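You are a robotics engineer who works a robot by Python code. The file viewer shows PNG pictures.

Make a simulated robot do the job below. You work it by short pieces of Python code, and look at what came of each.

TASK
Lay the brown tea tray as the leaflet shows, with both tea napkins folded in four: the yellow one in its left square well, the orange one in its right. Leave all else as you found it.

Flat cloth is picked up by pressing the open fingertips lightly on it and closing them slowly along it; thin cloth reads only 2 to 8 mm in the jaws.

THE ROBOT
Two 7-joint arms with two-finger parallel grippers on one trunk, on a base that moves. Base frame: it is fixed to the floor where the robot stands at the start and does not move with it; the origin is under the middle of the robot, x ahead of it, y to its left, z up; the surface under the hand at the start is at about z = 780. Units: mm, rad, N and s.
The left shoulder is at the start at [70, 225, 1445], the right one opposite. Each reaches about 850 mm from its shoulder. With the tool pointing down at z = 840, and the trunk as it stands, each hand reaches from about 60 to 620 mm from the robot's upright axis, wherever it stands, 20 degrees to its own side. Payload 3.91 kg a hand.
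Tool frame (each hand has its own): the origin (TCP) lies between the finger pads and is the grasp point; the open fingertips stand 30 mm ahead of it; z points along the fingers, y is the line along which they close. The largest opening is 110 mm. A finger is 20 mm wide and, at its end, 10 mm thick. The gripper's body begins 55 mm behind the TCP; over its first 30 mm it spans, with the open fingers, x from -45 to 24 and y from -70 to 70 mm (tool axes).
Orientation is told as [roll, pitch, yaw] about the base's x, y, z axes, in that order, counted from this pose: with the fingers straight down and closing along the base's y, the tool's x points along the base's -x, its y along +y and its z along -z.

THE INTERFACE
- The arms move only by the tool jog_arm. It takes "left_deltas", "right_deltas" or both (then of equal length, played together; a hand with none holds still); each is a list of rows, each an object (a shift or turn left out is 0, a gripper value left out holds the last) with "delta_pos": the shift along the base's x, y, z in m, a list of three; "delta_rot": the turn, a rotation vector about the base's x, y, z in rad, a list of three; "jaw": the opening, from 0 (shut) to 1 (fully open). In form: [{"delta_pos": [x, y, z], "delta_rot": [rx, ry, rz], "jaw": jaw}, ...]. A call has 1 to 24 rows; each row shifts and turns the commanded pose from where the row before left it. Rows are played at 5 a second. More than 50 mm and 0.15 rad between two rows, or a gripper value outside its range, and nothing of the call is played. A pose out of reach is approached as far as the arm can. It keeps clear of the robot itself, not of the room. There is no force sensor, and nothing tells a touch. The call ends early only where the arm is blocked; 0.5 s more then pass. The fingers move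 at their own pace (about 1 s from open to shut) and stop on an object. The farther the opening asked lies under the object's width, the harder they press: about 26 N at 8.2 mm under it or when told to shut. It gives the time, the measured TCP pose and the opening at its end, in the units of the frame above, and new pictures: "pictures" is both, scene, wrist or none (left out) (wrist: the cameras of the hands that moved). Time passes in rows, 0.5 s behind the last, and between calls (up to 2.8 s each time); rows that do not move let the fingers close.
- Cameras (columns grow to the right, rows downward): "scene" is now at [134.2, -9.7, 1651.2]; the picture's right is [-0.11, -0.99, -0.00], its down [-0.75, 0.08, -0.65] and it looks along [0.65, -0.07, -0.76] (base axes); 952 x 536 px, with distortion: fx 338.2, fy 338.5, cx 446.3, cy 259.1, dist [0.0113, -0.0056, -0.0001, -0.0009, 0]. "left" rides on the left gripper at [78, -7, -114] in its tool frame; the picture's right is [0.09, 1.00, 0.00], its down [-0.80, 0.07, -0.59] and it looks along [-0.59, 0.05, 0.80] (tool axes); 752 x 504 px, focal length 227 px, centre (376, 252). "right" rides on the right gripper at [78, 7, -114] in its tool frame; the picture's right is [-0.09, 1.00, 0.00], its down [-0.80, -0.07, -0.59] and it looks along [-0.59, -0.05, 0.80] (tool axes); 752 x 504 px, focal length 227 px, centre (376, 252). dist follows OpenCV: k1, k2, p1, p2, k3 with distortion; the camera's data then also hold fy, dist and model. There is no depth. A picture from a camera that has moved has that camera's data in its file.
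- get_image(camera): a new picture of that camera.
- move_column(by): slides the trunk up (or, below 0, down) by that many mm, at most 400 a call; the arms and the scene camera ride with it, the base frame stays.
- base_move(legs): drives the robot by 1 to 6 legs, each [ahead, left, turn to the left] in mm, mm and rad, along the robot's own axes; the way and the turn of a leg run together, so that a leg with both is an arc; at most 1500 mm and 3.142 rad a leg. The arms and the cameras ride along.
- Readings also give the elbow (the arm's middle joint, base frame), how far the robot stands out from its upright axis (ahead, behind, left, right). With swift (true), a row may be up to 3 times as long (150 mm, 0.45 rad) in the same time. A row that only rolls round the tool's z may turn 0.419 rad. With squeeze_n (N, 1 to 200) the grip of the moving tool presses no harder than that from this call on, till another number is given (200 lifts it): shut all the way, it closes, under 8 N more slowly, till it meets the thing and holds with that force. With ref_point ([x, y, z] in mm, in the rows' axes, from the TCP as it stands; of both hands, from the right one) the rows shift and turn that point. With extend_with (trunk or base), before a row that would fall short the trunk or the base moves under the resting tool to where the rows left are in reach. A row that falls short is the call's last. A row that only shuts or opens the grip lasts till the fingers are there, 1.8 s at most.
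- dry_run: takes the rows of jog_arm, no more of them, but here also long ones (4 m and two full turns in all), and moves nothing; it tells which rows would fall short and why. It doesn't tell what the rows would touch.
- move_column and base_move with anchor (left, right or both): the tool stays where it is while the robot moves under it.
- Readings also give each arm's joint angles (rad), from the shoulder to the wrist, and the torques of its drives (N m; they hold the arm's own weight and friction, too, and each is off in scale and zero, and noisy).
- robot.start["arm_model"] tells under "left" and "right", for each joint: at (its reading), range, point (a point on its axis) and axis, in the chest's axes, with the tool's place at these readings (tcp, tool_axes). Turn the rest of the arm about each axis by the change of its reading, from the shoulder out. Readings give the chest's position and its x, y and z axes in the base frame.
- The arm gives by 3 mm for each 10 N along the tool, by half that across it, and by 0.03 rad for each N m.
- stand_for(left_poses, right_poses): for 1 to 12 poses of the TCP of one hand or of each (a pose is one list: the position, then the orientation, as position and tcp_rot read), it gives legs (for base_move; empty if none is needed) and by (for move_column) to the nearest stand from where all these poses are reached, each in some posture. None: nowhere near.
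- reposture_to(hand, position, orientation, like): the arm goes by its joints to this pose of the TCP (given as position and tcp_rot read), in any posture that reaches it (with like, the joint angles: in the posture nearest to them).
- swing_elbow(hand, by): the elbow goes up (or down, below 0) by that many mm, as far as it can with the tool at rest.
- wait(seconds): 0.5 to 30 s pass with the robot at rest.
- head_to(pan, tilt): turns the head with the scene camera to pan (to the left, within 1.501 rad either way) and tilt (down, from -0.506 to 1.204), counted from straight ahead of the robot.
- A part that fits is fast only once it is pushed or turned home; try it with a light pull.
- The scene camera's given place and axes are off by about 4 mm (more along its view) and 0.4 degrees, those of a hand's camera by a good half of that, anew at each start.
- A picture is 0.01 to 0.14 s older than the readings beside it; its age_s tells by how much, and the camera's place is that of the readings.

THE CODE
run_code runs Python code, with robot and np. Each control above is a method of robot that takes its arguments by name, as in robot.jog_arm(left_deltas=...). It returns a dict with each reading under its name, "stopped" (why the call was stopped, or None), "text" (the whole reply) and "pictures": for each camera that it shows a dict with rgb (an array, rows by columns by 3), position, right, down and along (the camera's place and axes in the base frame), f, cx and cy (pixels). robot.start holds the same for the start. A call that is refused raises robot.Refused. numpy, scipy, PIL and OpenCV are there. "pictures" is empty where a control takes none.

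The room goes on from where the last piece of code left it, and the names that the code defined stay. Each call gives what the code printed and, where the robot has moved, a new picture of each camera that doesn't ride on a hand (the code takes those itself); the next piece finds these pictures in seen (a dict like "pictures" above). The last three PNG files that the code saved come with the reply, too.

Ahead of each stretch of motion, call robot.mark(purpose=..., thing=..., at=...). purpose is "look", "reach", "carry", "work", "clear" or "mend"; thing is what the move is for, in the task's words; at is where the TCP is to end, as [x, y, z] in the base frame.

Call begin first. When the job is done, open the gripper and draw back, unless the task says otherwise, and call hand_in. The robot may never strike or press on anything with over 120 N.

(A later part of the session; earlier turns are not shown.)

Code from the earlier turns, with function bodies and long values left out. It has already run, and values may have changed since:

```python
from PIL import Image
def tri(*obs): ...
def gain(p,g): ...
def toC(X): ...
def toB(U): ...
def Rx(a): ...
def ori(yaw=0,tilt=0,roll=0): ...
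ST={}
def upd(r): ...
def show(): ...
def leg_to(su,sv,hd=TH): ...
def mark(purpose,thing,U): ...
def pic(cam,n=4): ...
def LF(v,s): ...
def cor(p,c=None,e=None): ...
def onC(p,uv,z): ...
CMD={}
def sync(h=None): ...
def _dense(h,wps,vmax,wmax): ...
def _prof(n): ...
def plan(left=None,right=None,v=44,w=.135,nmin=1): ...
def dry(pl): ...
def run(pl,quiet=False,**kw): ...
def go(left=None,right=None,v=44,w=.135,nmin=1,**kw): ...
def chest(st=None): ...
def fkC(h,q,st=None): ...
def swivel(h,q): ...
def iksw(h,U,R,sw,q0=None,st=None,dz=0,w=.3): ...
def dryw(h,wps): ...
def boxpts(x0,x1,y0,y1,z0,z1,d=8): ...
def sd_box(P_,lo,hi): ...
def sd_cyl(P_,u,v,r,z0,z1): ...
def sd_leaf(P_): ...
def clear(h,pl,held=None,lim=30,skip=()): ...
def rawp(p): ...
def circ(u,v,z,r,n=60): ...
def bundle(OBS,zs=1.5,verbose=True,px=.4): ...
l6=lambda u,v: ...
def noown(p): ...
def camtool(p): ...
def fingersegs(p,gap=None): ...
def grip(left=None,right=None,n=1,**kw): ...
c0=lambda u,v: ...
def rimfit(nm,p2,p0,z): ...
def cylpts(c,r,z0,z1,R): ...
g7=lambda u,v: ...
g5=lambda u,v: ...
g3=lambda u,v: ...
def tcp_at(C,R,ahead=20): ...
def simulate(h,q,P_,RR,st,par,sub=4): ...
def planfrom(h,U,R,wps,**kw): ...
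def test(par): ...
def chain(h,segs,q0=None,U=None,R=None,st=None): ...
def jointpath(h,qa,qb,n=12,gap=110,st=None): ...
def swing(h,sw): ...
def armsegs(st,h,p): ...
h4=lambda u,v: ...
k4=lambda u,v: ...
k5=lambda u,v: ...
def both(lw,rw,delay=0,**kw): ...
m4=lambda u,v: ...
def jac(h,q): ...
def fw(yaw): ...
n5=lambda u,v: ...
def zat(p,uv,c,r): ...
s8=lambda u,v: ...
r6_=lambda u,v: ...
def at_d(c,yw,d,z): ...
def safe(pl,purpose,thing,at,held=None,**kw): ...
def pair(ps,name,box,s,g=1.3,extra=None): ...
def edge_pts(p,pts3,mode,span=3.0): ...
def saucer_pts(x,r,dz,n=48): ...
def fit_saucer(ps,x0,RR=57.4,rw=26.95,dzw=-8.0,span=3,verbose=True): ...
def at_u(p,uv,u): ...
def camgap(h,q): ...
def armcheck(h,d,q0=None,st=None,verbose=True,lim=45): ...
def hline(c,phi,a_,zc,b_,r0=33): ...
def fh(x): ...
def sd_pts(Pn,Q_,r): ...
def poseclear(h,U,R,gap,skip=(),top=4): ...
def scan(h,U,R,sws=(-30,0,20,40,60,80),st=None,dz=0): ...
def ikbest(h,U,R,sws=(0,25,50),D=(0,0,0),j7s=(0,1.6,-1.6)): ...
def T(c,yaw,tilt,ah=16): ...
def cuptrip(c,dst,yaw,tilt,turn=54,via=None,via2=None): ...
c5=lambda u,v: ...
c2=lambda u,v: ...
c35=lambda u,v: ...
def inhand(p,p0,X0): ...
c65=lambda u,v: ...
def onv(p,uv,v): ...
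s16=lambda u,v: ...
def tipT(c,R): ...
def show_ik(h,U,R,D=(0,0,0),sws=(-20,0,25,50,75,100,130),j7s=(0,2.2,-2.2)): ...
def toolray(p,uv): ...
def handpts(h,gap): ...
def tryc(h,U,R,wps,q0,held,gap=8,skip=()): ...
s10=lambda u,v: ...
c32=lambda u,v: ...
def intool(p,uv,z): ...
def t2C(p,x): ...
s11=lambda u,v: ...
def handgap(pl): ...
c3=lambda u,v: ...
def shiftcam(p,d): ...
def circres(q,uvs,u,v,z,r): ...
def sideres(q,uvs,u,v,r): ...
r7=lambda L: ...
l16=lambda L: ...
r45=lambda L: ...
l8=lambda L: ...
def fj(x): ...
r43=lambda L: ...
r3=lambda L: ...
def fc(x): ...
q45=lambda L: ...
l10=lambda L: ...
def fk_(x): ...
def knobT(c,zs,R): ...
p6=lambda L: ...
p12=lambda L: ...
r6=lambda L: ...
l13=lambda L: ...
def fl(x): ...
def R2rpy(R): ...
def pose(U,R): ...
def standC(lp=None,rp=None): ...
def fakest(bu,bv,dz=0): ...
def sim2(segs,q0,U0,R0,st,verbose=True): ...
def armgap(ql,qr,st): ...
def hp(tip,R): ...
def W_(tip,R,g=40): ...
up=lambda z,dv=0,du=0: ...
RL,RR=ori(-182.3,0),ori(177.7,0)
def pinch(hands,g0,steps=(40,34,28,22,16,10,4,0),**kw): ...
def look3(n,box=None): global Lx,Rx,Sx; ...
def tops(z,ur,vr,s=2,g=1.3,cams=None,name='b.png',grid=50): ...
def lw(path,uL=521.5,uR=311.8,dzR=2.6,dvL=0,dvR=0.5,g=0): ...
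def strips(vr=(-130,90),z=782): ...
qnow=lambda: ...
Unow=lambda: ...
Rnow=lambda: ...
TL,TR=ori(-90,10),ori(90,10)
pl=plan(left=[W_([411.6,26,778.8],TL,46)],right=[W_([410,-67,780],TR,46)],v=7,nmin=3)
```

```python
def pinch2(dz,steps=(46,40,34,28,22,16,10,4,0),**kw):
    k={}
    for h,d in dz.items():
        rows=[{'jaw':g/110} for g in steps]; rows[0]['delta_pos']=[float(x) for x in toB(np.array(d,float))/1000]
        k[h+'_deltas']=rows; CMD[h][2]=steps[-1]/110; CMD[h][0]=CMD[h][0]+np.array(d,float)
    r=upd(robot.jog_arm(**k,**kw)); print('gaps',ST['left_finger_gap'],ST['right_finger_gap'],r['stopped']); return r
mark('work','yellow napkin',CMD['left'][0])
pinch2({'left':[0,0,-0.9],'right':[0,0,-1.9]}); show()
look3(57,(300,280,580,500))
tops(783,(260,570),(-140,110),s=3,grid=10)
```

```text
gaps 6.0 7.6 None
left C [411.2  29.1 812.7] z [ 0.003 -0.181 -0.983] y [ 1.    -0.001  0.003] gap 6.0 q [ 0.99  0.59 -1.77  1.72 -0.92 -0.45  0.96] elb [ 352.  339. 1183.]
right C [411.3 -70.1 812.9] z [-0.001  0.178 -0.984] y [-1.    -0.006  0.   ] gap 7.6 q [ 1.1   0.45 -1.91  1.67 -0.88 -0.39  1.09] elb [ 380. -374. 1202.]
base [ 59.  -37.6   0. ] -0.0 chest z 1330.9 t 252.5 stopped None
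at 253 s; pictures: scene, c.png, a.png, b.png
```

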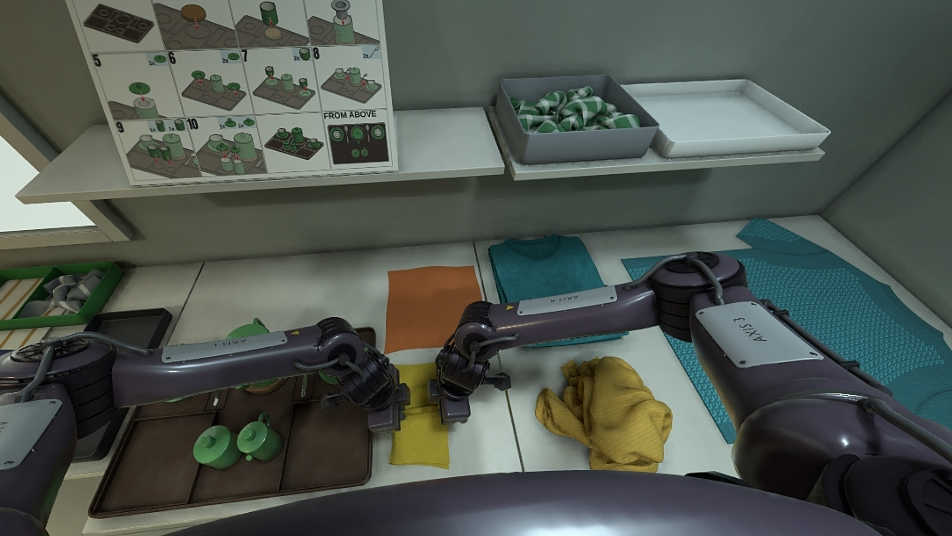

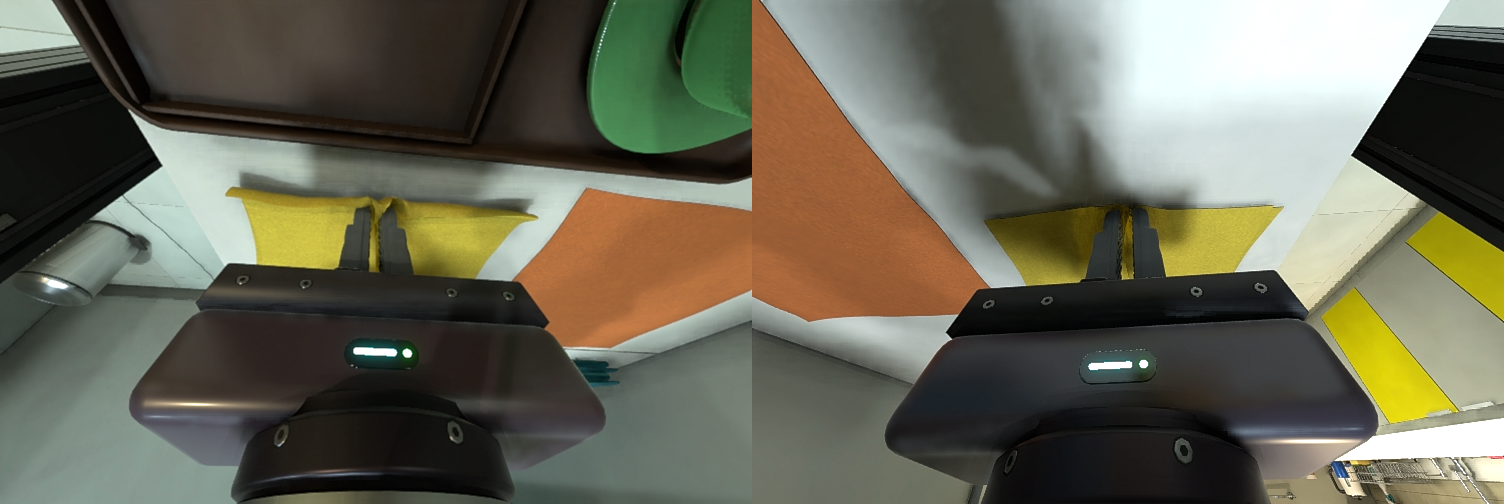

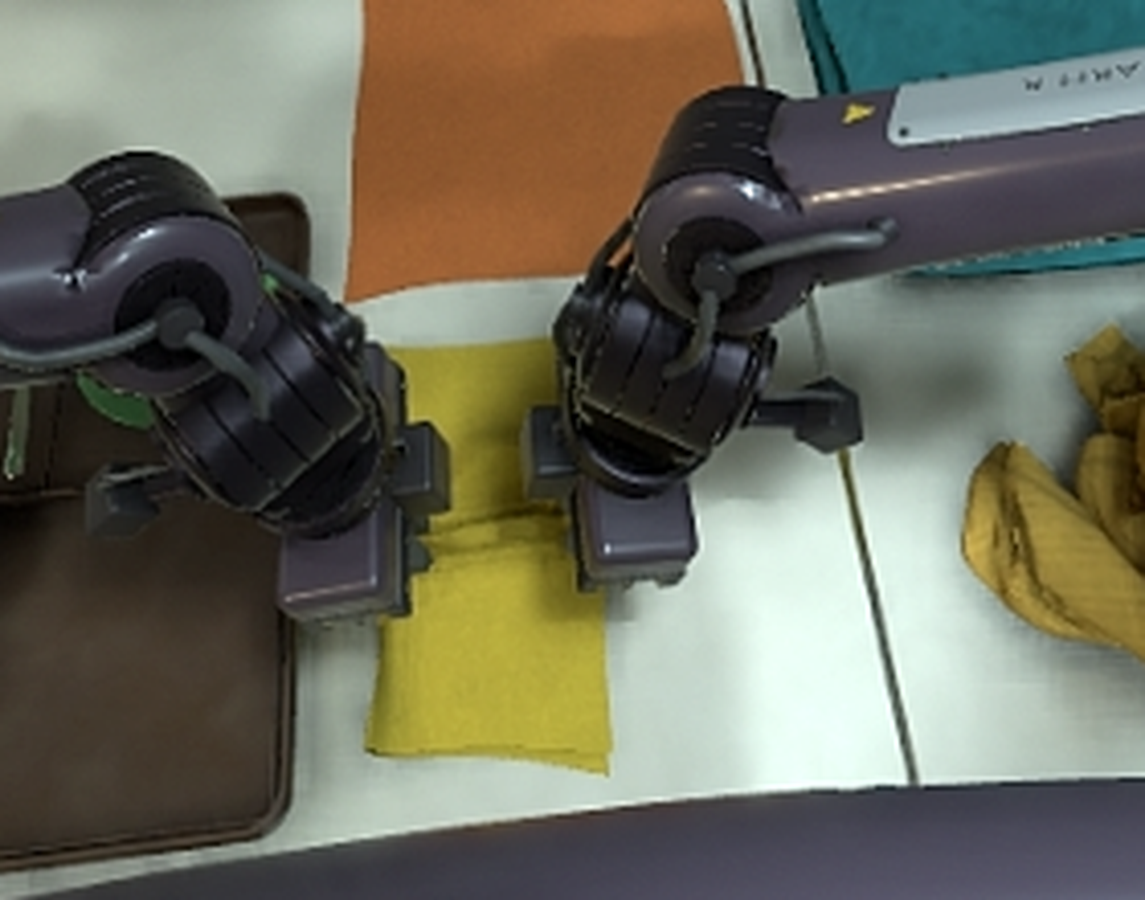

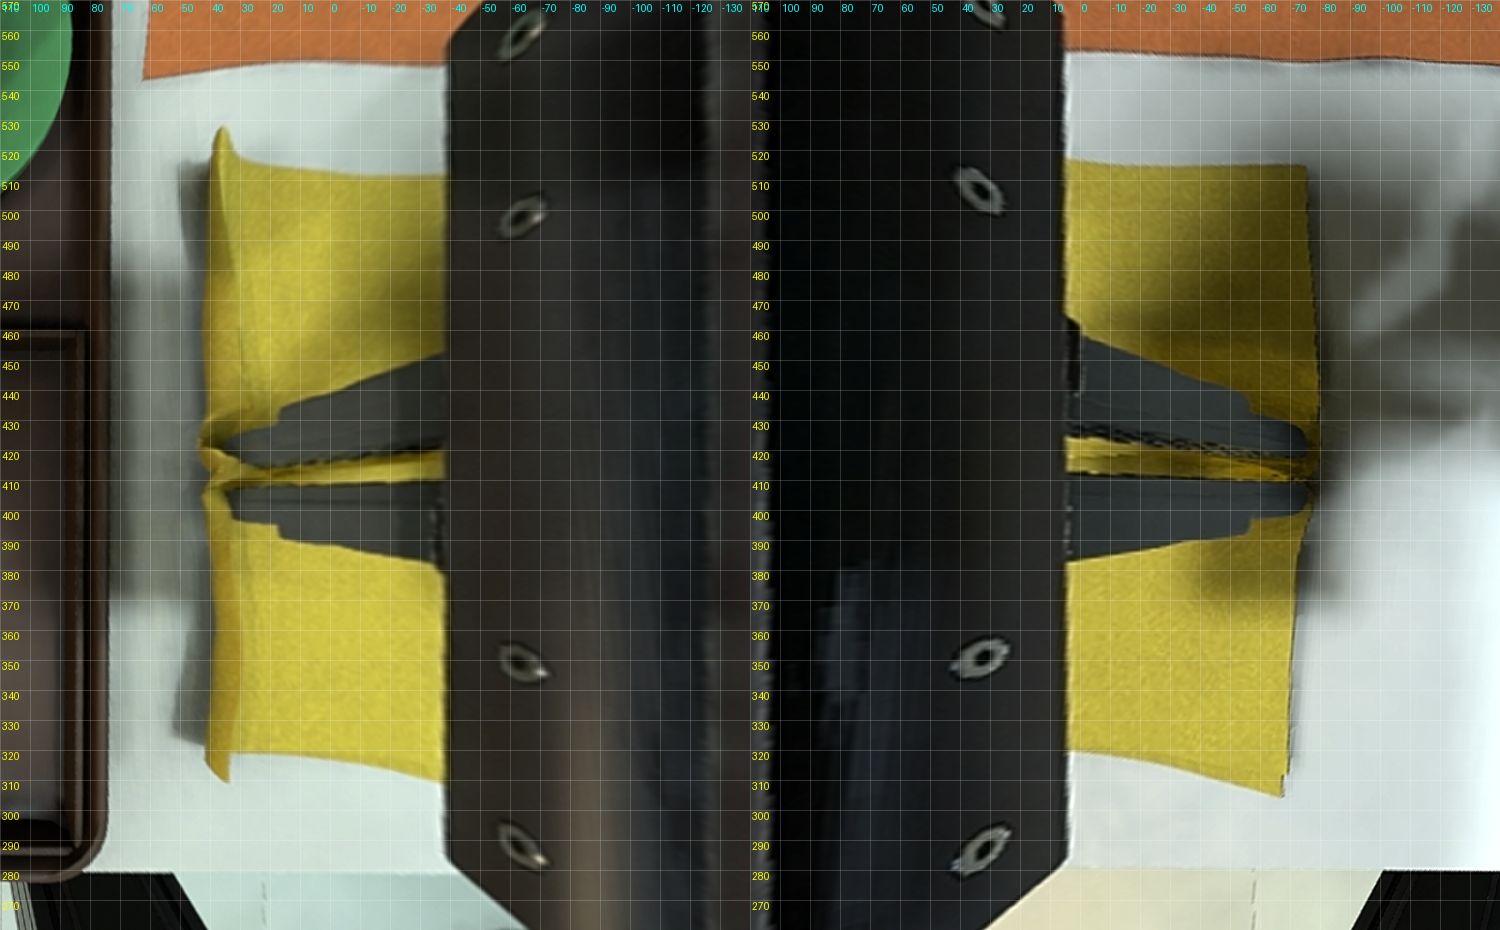

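```python
a=Image.fromarray(gain(Lx,1.5)['rgb']).crop((216,170,556,290)).resize((1530,540),Image.LANCZOS)
b=Image.fromarray(gain(Rx,1.6)['rgb']).crop((206,175,546,295)).resize((1530,540),Image.LANCZOS)
I=Image.new('RGB',(1530,1080)); I.paste(a,(0,0)); I.paste(b,(0,540)); I.save('b.png')
Sy=pic('scene',12)
Image.fromarray(gain(Sy,1.4)['rgb']).crop((375,350,475,480)).resize((1000,1300),Image.BICUBIC).save('a.png')
```

```text
at 253 s; pictures: b.png, a.png
```

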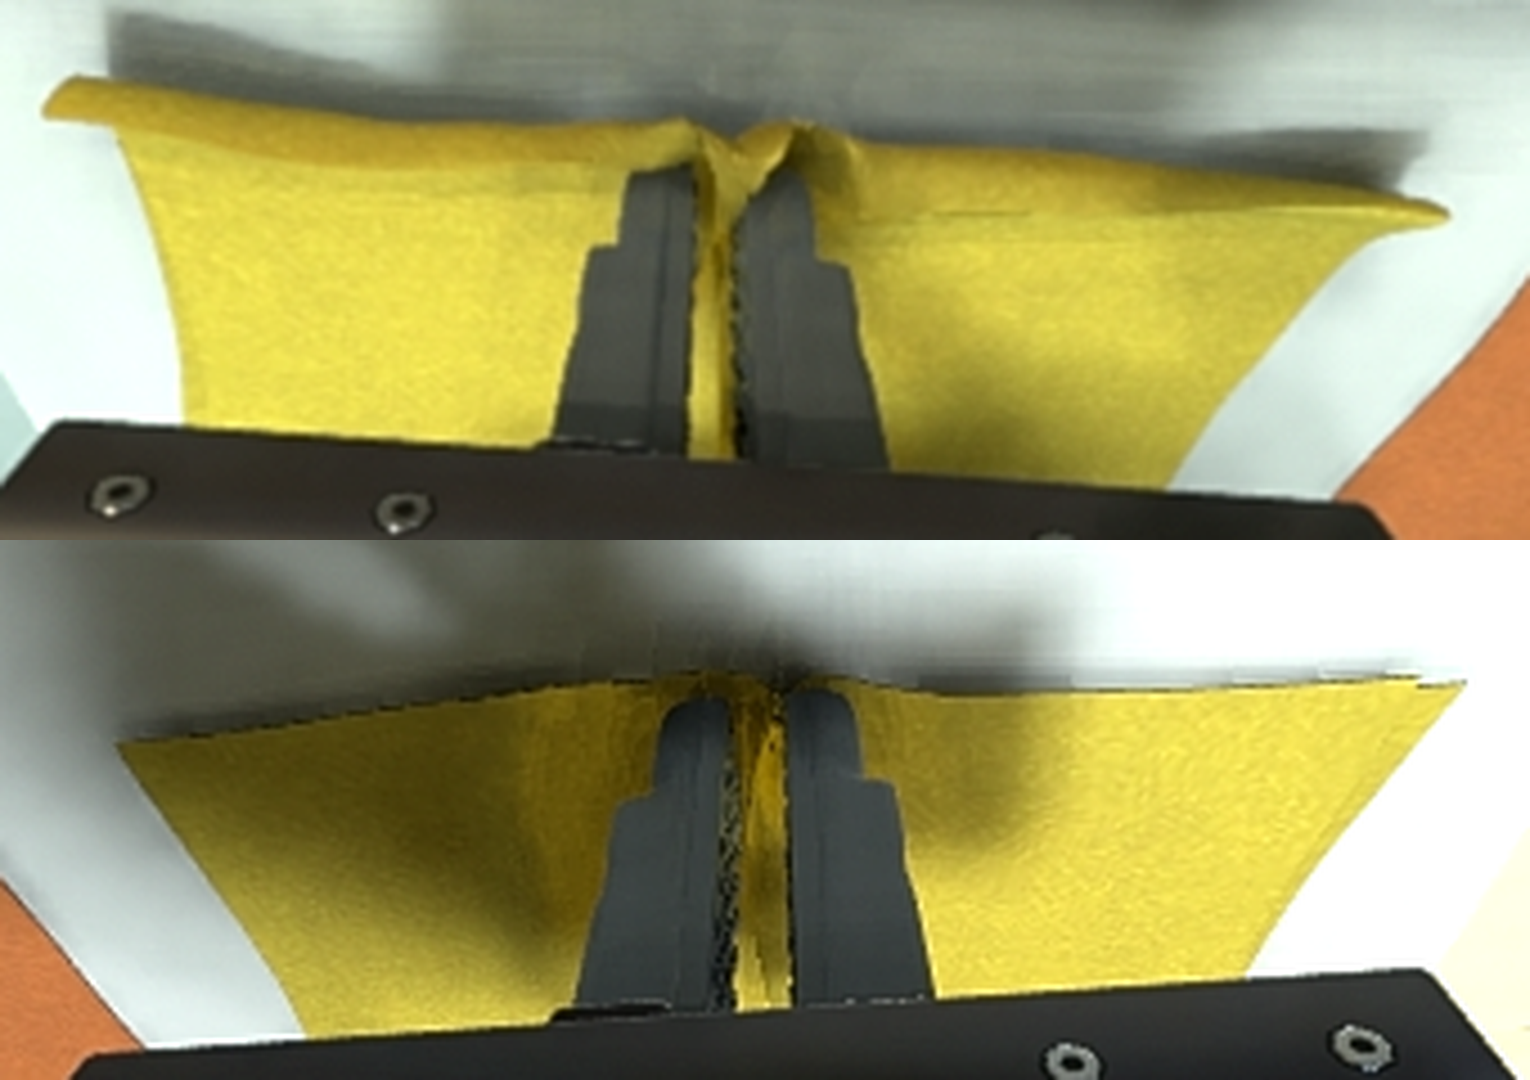

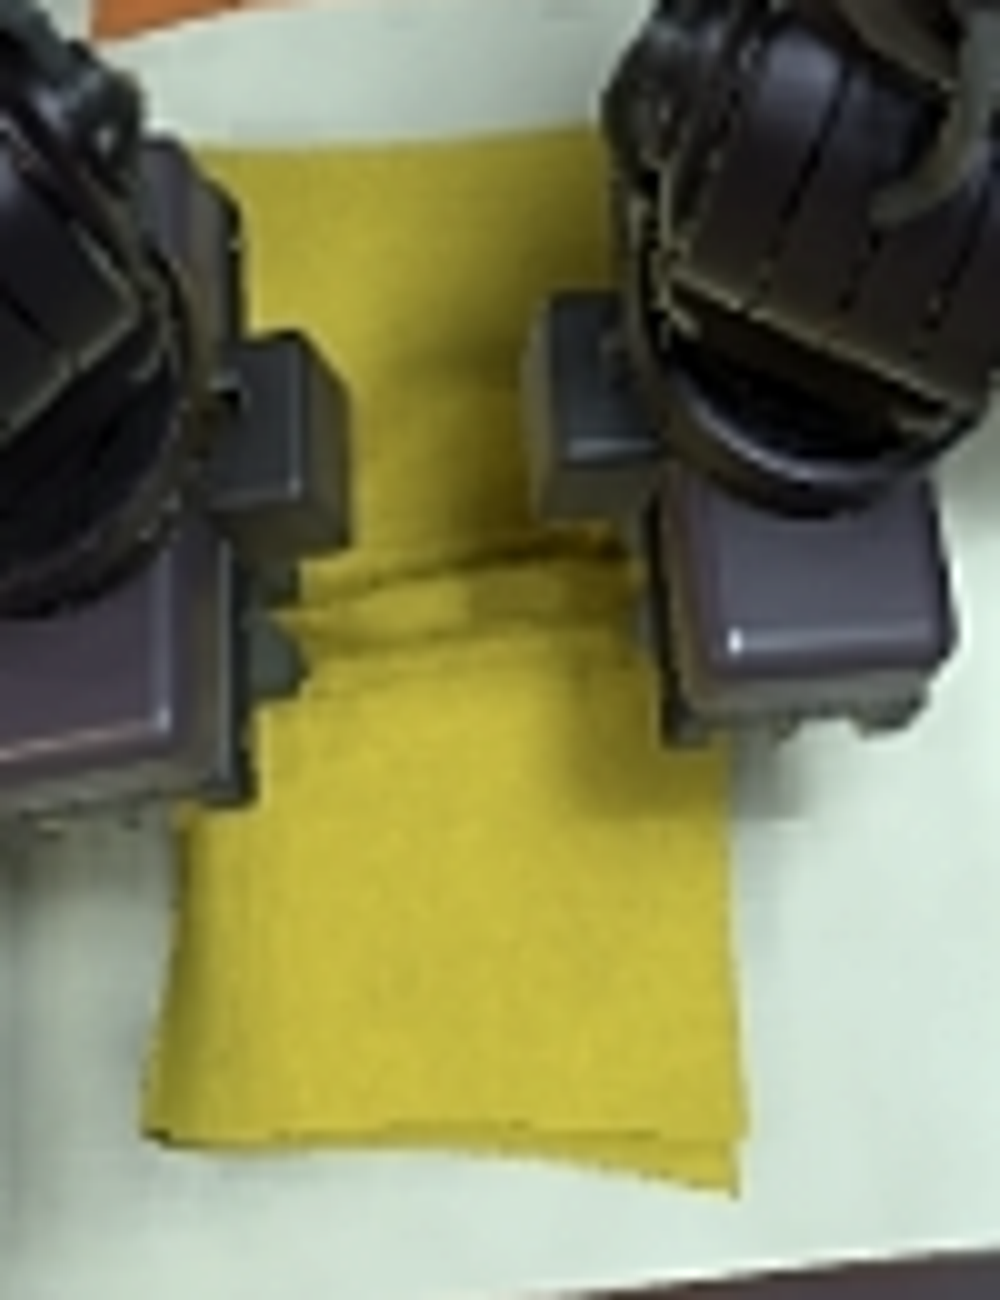

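```python
pl=plan(left=[W_([411.5,24.5,815],TL,0),W_([408,24.5,885],TL,0),W_([370,24.5,925],TL,0),W_([318,24.5,932],TL,0)],right=[W_([410.5,-66,816],TR,0),W_([407.5,-66,886],TR,0),W_([370,-66,926],TR,0),W_([318,-66,933],TR,0)],v=24)
print(handgap(pl))
safe(pl,'carry','yellow napkin',pl['left']['P'][-1])
look3(58,(300,280,580,536))
```

```text
[34, 33, 32, 32, 32, 32, 31, 31, 32, 32, 32, 32, 32]
left clearances [(('finger', 'counter'), (-1.9, 0.0))]
left maxerr 0.0 margins [1.73 0.98 0.8  0.19 0.16 1.56 1.42] maxstep 0.08 swivel [90, 91, 91, 90, 90, 90, 90, 90, 89, 89, 89, 89, 89] end [ 1.24  0.66 -1.72  2.32 -1.3  -0.44  1.58] []
   camgap [70, 71, 72, 74, 77, 79, 82, 85, 85, 85, 85, 86, 86]
right clearances [(('finger', 'counter'), (-1.7, 0.0))]
right maxerr 0.0 margins [1.64 0.85 0.66 0.24 0.21 1.6  1.33] maxstep 0.07 swivel [96, 96, 96, 96, 96, 96, 96, 95, 95, 94, 93, 93, 93] end [ 1.32  0.52 -1.79  2.27 -1.26 -0.41  1.68] []
   camgap [77, 77, 78, 80, 82, 85, 87, 89, 89, 89, 89, 89, 89]
12 rows; every row is in reach
err {'left': (array([-0.2, -1.5, -1.5]), array([-0.2 ,  0.  , -0.13])), 'right': (array([ 1.1,  1.7, -1.5]), array([0.08, 0.28, 0.11]))}
left C [317.8  28.2 962. ] z [-0.    -0.177 -0.984] y [ 1.    -0.002  0.   ] gap 3.7 q [ 1.29  0.65 -1.78  2.34 -1.25 -0.44  1.6 ] elb [ 374.  353. 1256.]
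right C [319.1 -69.6 963. ] z [-0.005  0.175 -0.985] y [-1.    -0.002  0.005] gap 2.8 q [ 1.36  0.5  -1.84  2.28 -1.22 -0.4   1.7 ] elb [ 399. -388. 1271.]
base [ 59.  -37.6   0. ] -0.0 chest z 1332.9 t 255.9 stopped None
at 256 s; pictures: scene, c.png, a.png
```

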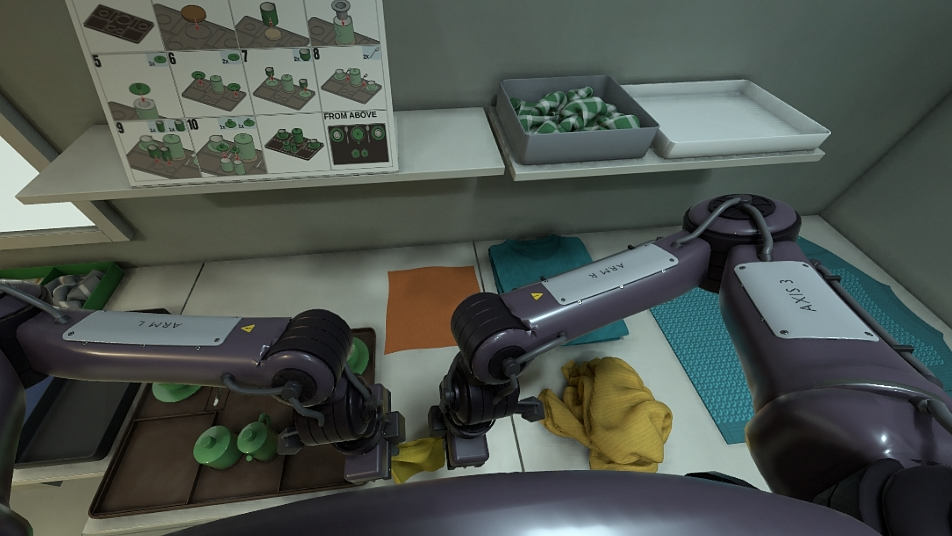

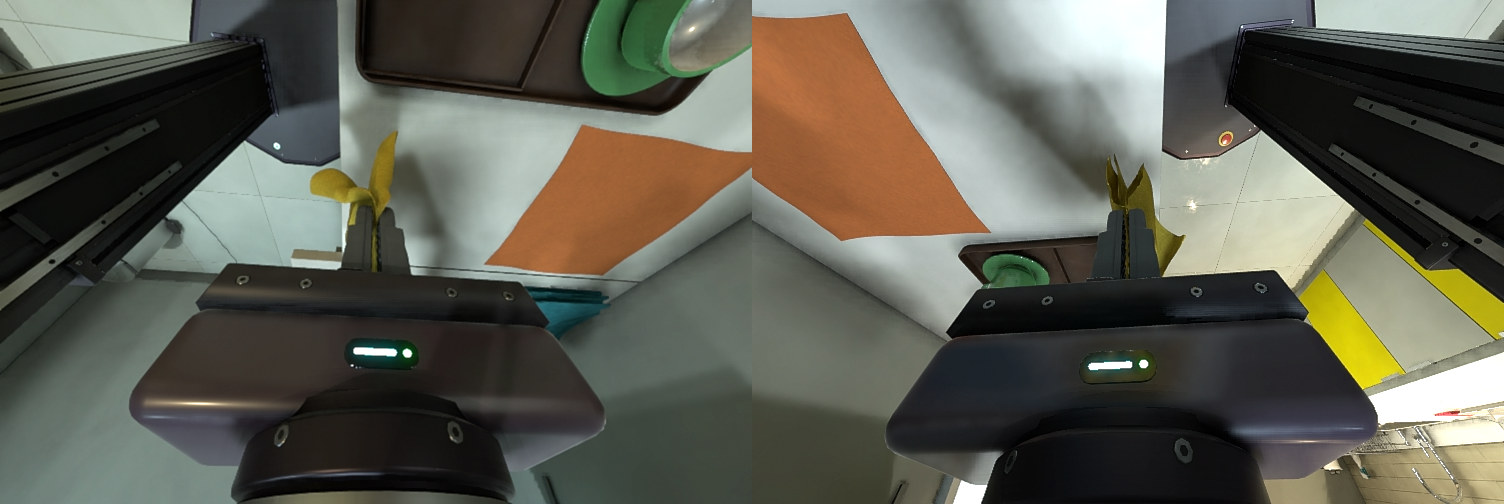

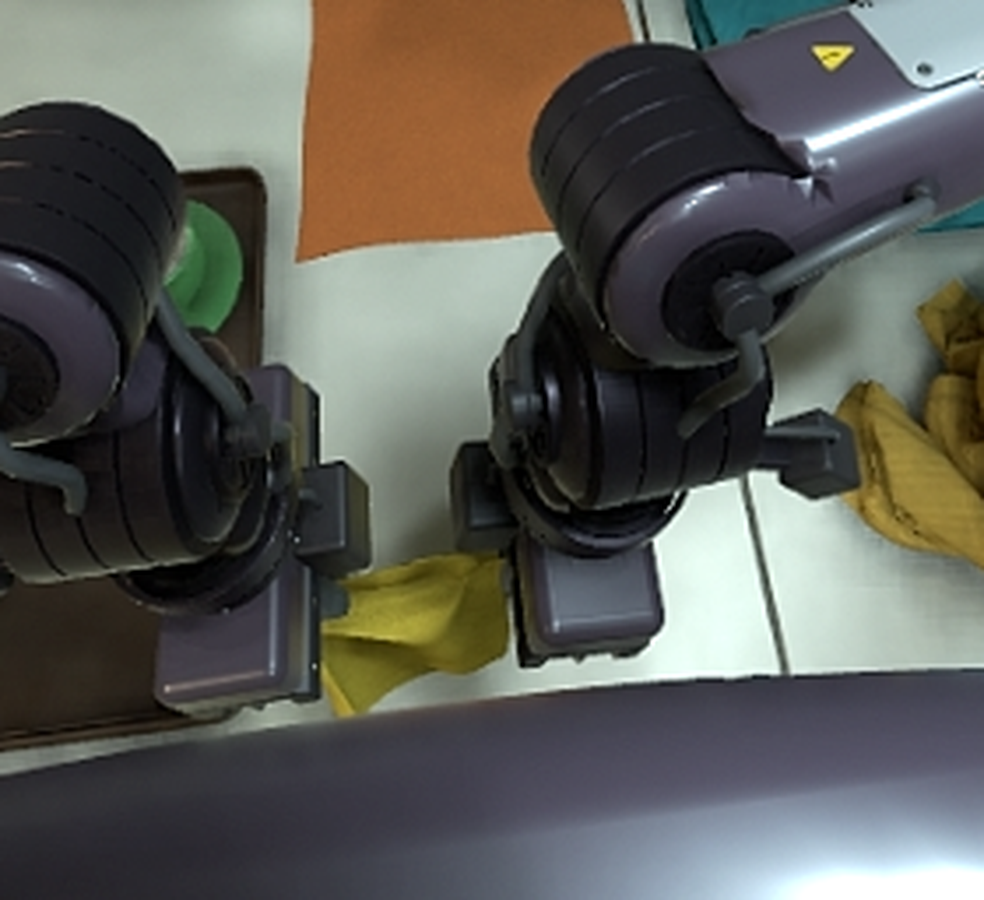

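```python
a=Image.fromarray(gain(Lx,1.4)['rgb']).crop((296,115,436,285)).resize((770,935),Image.LANCZOS)
b=Image.fromarray(gain(Rx,1.7)['rgb']).crop((316,125,456,295)).resize((770,935),Image.LANCZOS)
I=Image.new('RGB',(1540,935)); I.paste(a,(0,0)); I.paste(b,(770,0)); I.save('b.png')
Sy=pic('scene',12)
Image.fromarray(gain(Sy,1.6)['rgb']).crop((375,415,465,495)).resize((1080,960),Image.BICUBIC).save('a.png')
print(toC(Sy['position']))
```

```text
[ 197.09849573  -44.05715586 1538.5       ]
at 256 s; pictures: b.png, a.png
```

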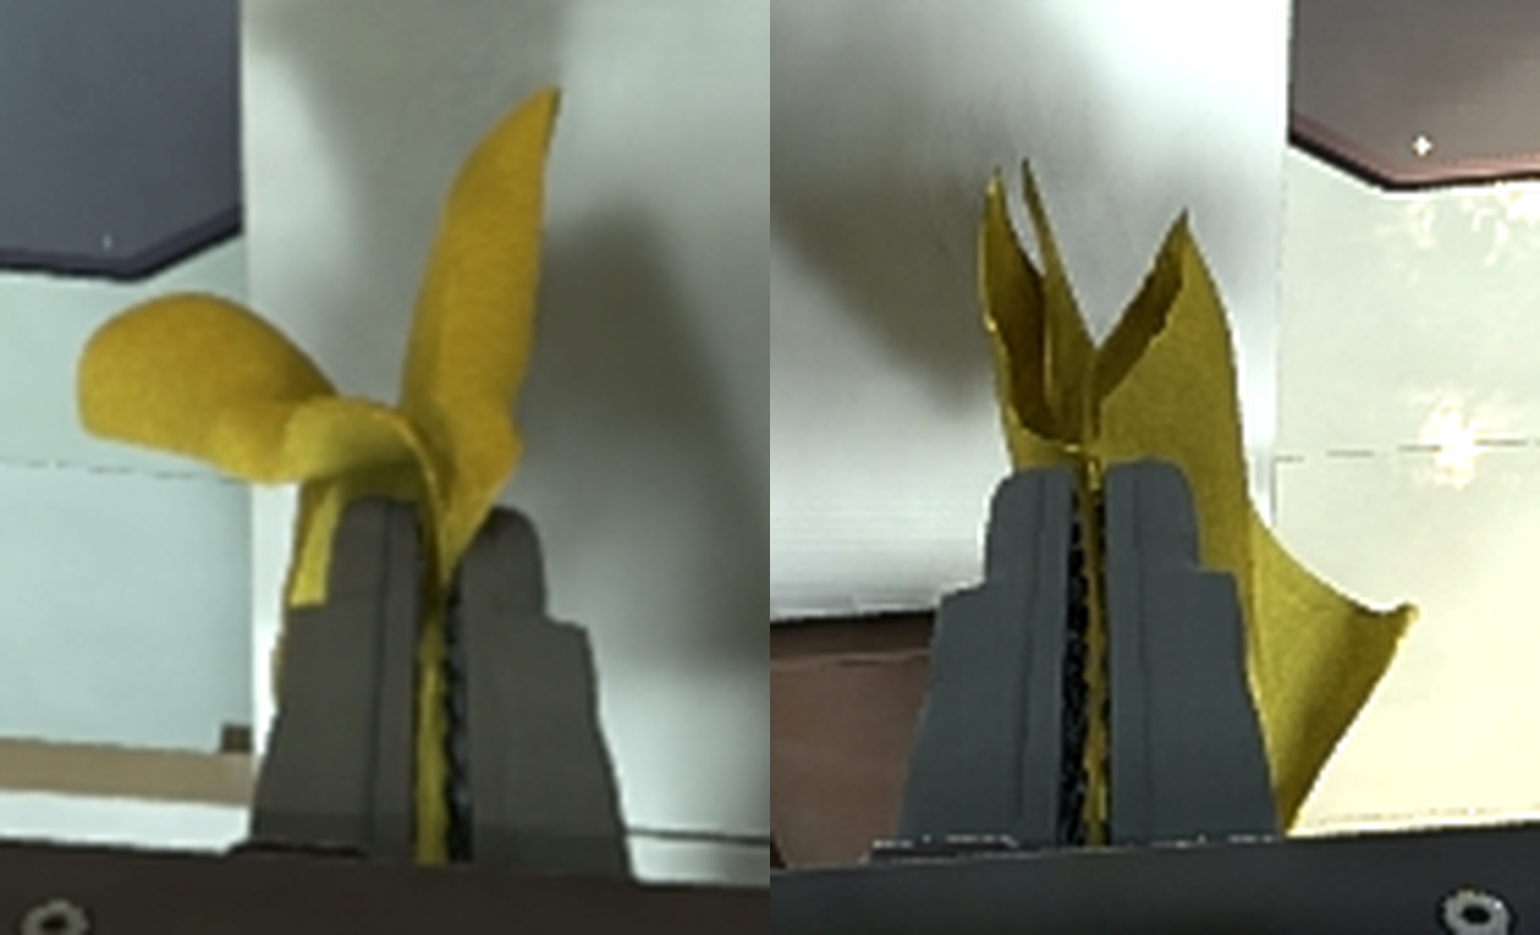

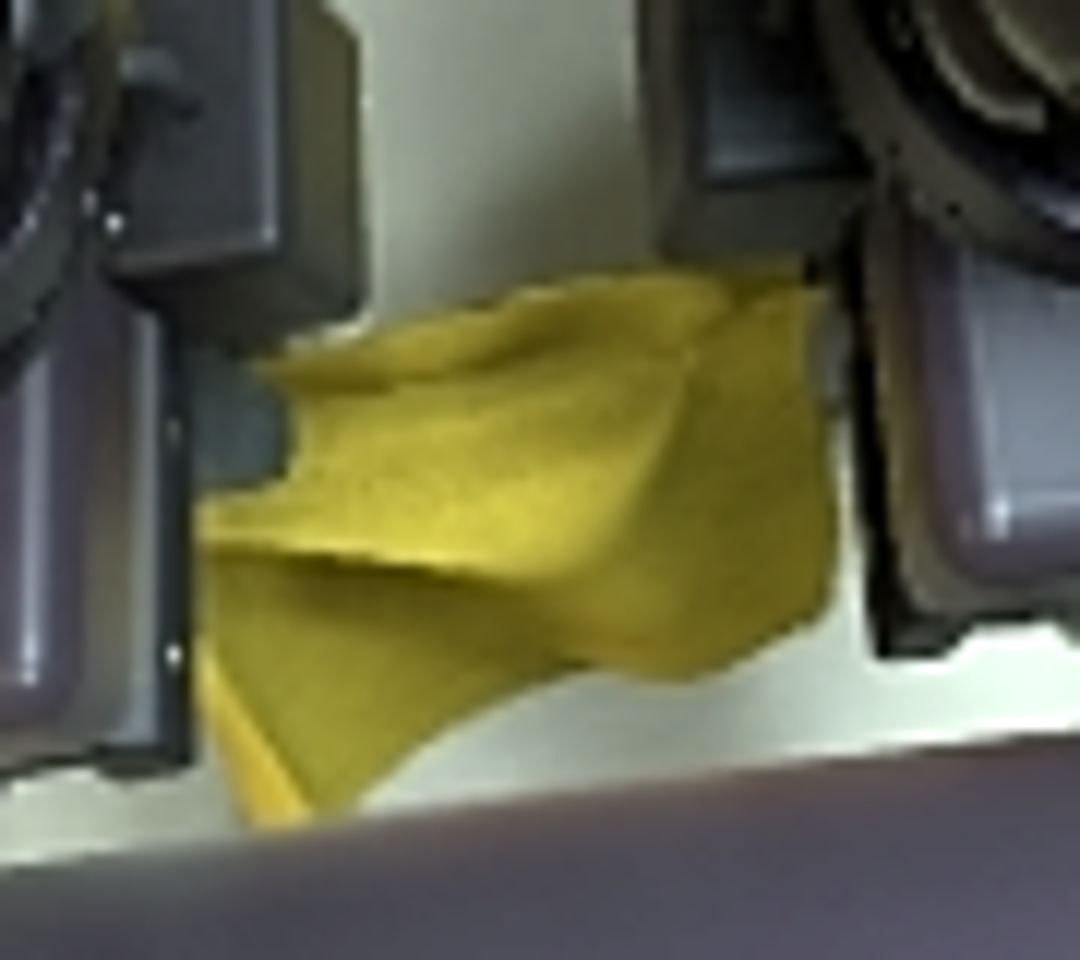

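```python
for z in (820,830,845):
    print(z,'far fold corner',onC(Lx,[397.5,131],z).round(0),'near lip',onC(Lx,[310,182],z+15).round(0),onC(Lx,[330,168],z).round(0),'| R far',onC(Rx,[357,156],z).round(0),onC(Rx,[362.5,154],z).round(0),'R near',onC(Rx,[391.5,163],z).round(0),onC(Rx,[433,236],z).round(0))
try:
    print(toC(tri([cor(Rx),cor(Sy)],[[433,236],[399,485]])))
except Exception as e: print(e)
st=fakest(47,463.4); sh=np.array([-12,501,0])
U0={h:CMD[h][0]+sh for h in CMD}
def well(path,vL,vR,g=0,dzR=1): return dict(left=[W_([u,vL+dv,z],TL,g) for u,dv,z in path],right=[W_([u,vR+dv,z+dzR],TR,g) for u,dv,z in path])
sg=well([(310,4,900),(333,3,882),(422,-1,799),(430,-2,793)],525.5,435)
sim2([sg],qnow(),U0,Rnow(),st)
old={h:CMD[h] for h in CMD}
for h in CMD: CMD[h]=[U0[h],old[h][1],0]
pl=plan(**sg,v=17)
for h in pl: clear(h,pl)
CMD.update(old)
for h,t,R_ in (('left',[430,523.5,793],TL),('right',[430,433,793],TR)): poseclear(h,hp(t,R_),R_,34)
```

```text
820 far fold corner [337.  47. 820.] near lip [247.  -9. 835.] [267.   2. 820.] | R far [335. -63. 820.] [329. -65. 820.] R near [299. -52. 820.] [242.  63. 820.]
830 far fold corner [336.  50. 830.] near lip [249.  -3. 845.] [269.   7. 830.] | R far [334. -67. 830.] [328. -69. 830.] R near [299. -57. 830.] [245.  53. 830.]
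845 far fold corner [334.  55. 845.] near lip [254.   6. 860.] [272.  15. 845.] | R far [333. -74. 845.] [327. -75. 845.] R near [300. -64. 845.] [249.  39. 845.]
float() argument must be a string or a real number, not 'dict'
0 n7 hands32 arms35  | l e0 mg0.18(j4) st0.15 cam78 sw99 [ 1.1  0.5 -1.9  1.6 -0.9 -0.3  1. ] [] | r e0 mg0.24(j4) st0.14 cam82 sw102 [ 1.2  0.4 -2.   1.6 -0.9 -0.3  1.1] []
left clearances [(('finger', 'tray'), (9.2, 14.0)), (('finger', 'counter'), (13.2, 14.0))]
right clearances [(('finger', 'tray'), (10.2, 14.0)), (('finger', 'counter'), (14.2, 14.0)), (('body', 'sugar2'), (23.0, 14.0)), (('finger', 'sugar2'), (23.4, 11.5)), (('cam', 'pot'), (25.3, 14.0))]
at 256 s; pictures: none, as the robot has not moved
```

```python
def drive(u,v):
    j={h:CMD[h][2] for h in CMD}; e={h:CMD[h][0]-toC(ST[h+'_position']) for h in CMD}; Rk={h:CMD[h][1] for h in CMD}
    r=upd(robot.base_move(legs=[leg_to(u,v)])); sync()
    for h in j: CMD[h][2]=j[h]
    show(); return r
mark('carry','yellow napkin',[300,528,962])
r=drive(41,462)
look3(59,(300,280,620,536))
```

```text
left C [301.9 521.6 962.9] z [-0.    -0.175 -0.985] y [ 1. -0.  0.] gap 3.7 q [ 1.29  0.65 -1.78  2.33 -1.25 -0.44  1.6 ] elb [ 356.  848. 1259.]
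right C [301.4 422.5 962.7] z [-0.006  0.177 -0.984] y [-1.    -0.004  0.005] gap 2.8 q [ 1.36  0.5  -1.84  2.28 -1.22 -0.4   1.7 ] elb [ 387.  106. 1272.]
base [ 46.  455.7   0. ] 0.2 chest z 1331.5 t 259.2 stopped None
at 260 s; pictures: scene, c.png, a.png
```

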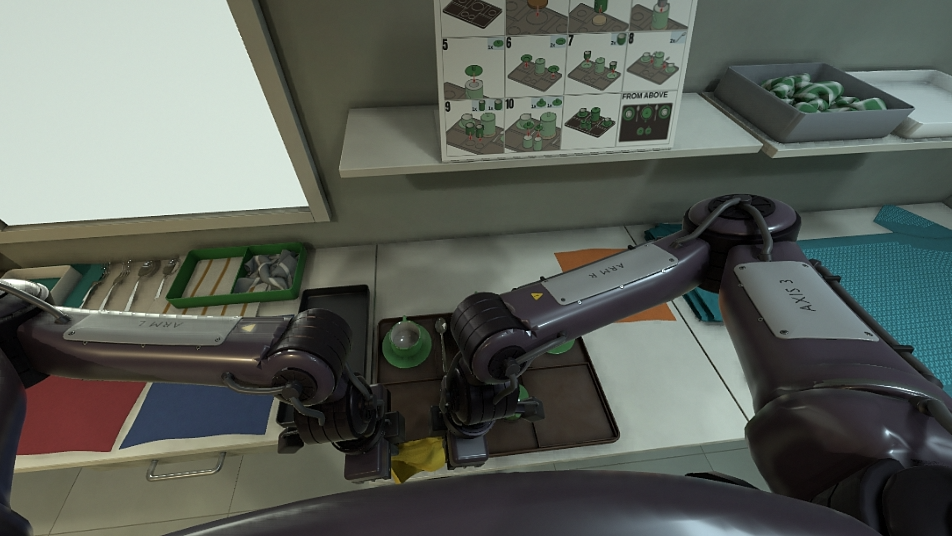

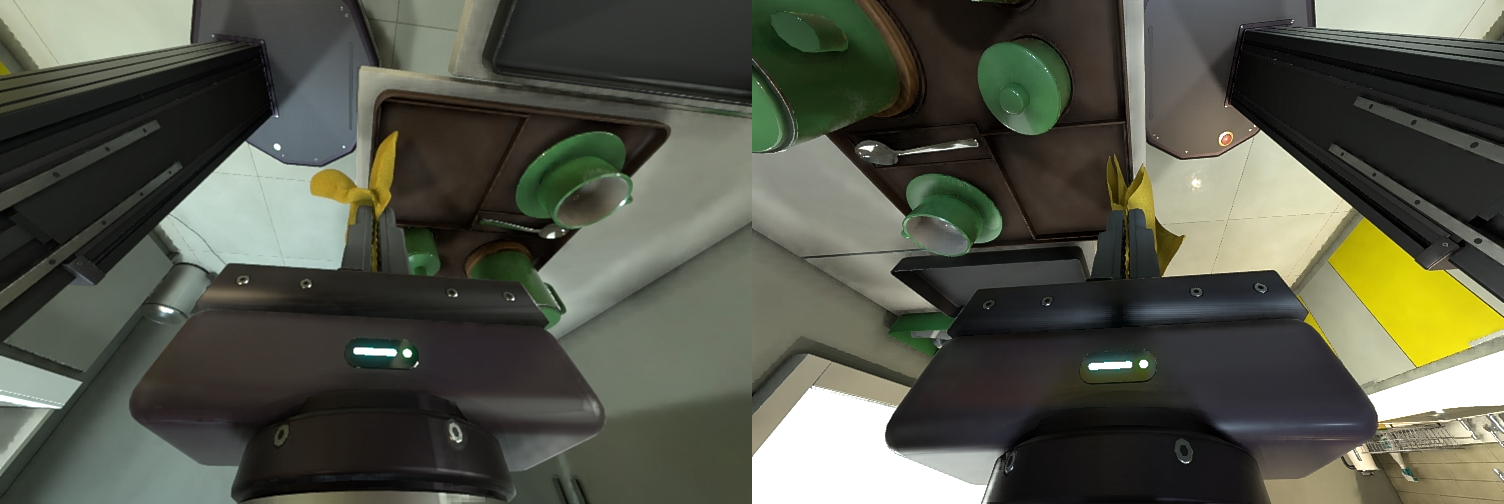

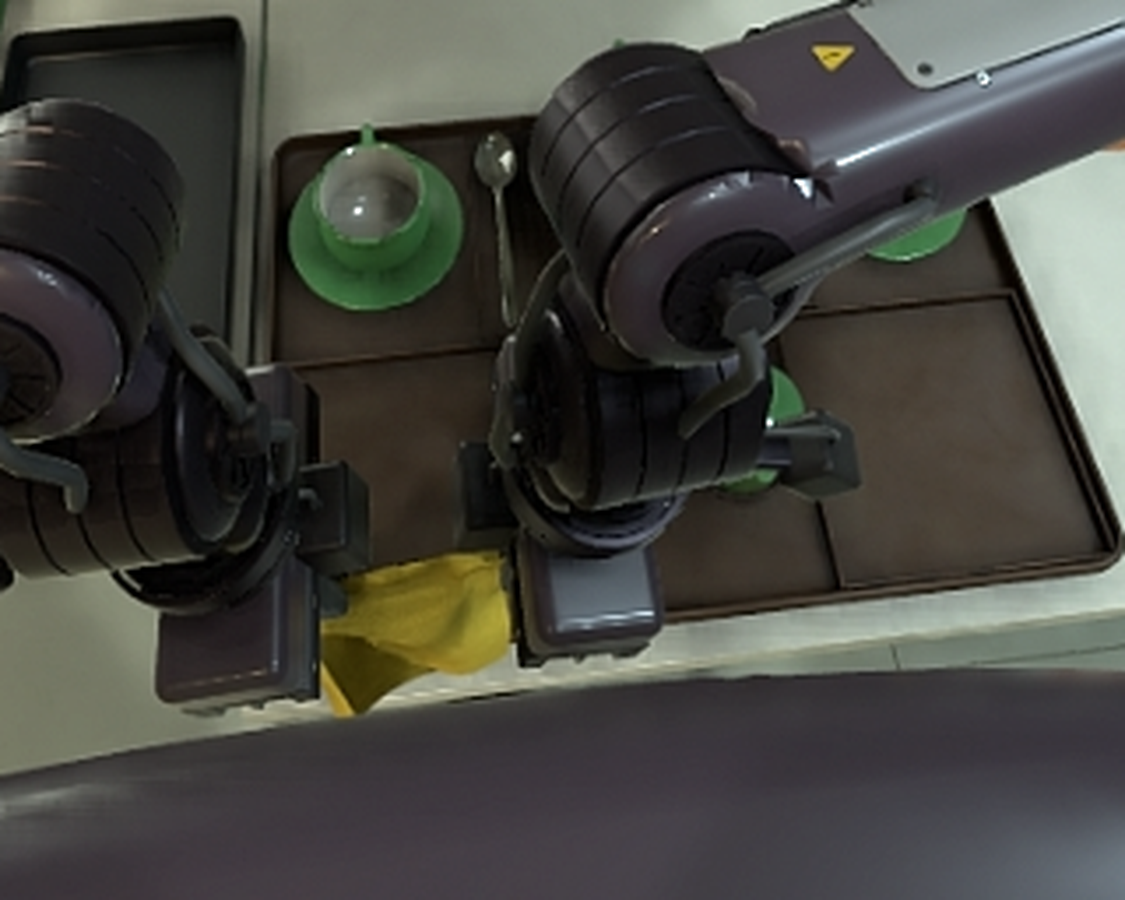

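```python
tops(797,(260,500),(370,600),s=3.3,grid=10,g=2.6)
```

```text
at 260 s; pictures: b.png
```

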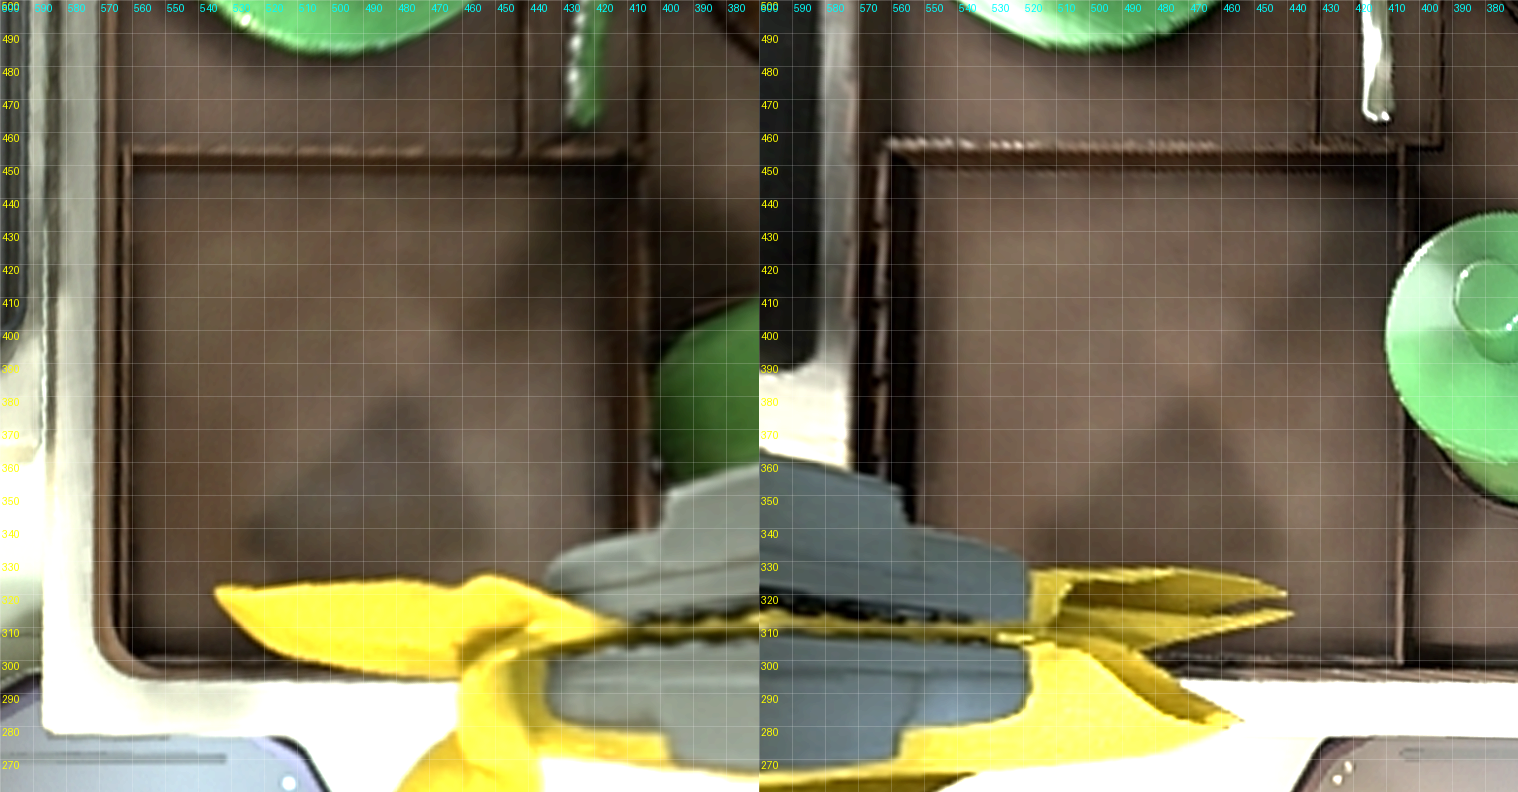

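```python
sg=well([(303,4,898),(327,3,882),(415,-1,799.5),(423,-2,793.5)],522.5,433.5,dzR=0.5)
pl=plan(**sg,v=17)
print(handgap(pl))
safe(pl,'carry','yellow napkin',pl['left']['P'][-1])
look3(60,(340,340,520,500))
tops(790,(280,480),(380,590),s=3.6,grid=10,g=1.6)
```

```text
[30, 30, 30, 30, 30, 30, 30, 30, 30, 30, 30, 30, 30, 30, 30]
left clearances [(('finger', 'tray'), (9.7, 14.0)), (('finger', 'counter'), (13.7, 14.0))]
left maxerr 0.0 margins [1.68 0.94 0.69 0.18 0.21 1.51 1.4 ] maxstep 0.07 swivel [92, 92, 92, 92, 92, 93, 94, 94, 95, 96, 97, 97, 98, 99, 99] end [ 1.14  0.54 -1.88  1.66 -0.9  -0.32  1.02] []
   camgap [88, 88, 87, 86, 84, 83, 82, 81, 80, 79, 78, 78, 78, 78, 78]
right clearances [(('finger', 'tray'), (10.2, 14.0)), (('finger', 'counter'), (14.2, 14.0)), (('finger', 'sugar2'), (20.5, 11.8)), (('body', 'sugar2'), (21.6, 14.0)), (('cam', 'cream2'), (28.7, 14.0))]
right maxerr 0.0 margins [1.6  0.81 0.61 0.24 0.25 1.55 1.31] maxstep 0.06 swivel [95, 95, 94, 94, 94, 95, 96, 97, 97, 98, 99, 100, 101, 102, 102] end [ 1.2   0.41 -1.96  1.61 -0.88 -0.29  1.12] []
   camgap [91, 90, 90, 90, 89, 89, 88, 86, 85, 84, 83, 83, 82, 82, 82]
14 rows; every row is in reach
err {'left': (array([-1. ,  2.1,  0.8]), array([-0.08,  0.  , -0.02])), 'right': (array([-1. ,  3.3,  1.2]), array([-0.09, -0.06,  0.39]))}
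left C [422.  527.9 825.8] z [-0.    -0.175 -0.985] y [ 1. -0.  0.] gap 3.8 q [ 1.13  0.55 -1.87  1.68 -0.91 -0.34  1.02] elb [ 354.  821. 1214.]
right C [422.  429.6 826.7] z [-0.     0.172 -0.985] y [-1.    -0.007 -0.001] gap 2.8 q [ 1.2   0.41 -1.95  1.63 -0.88 -0.3   1.12] elb [ 377.  128. 1223.]
base [ 45.9 455.9   0. ] 0.2 chest z 1331.7 t 262.9 stopped None
at 263 s; pictures: scene, c.png, a.png, b.png
```

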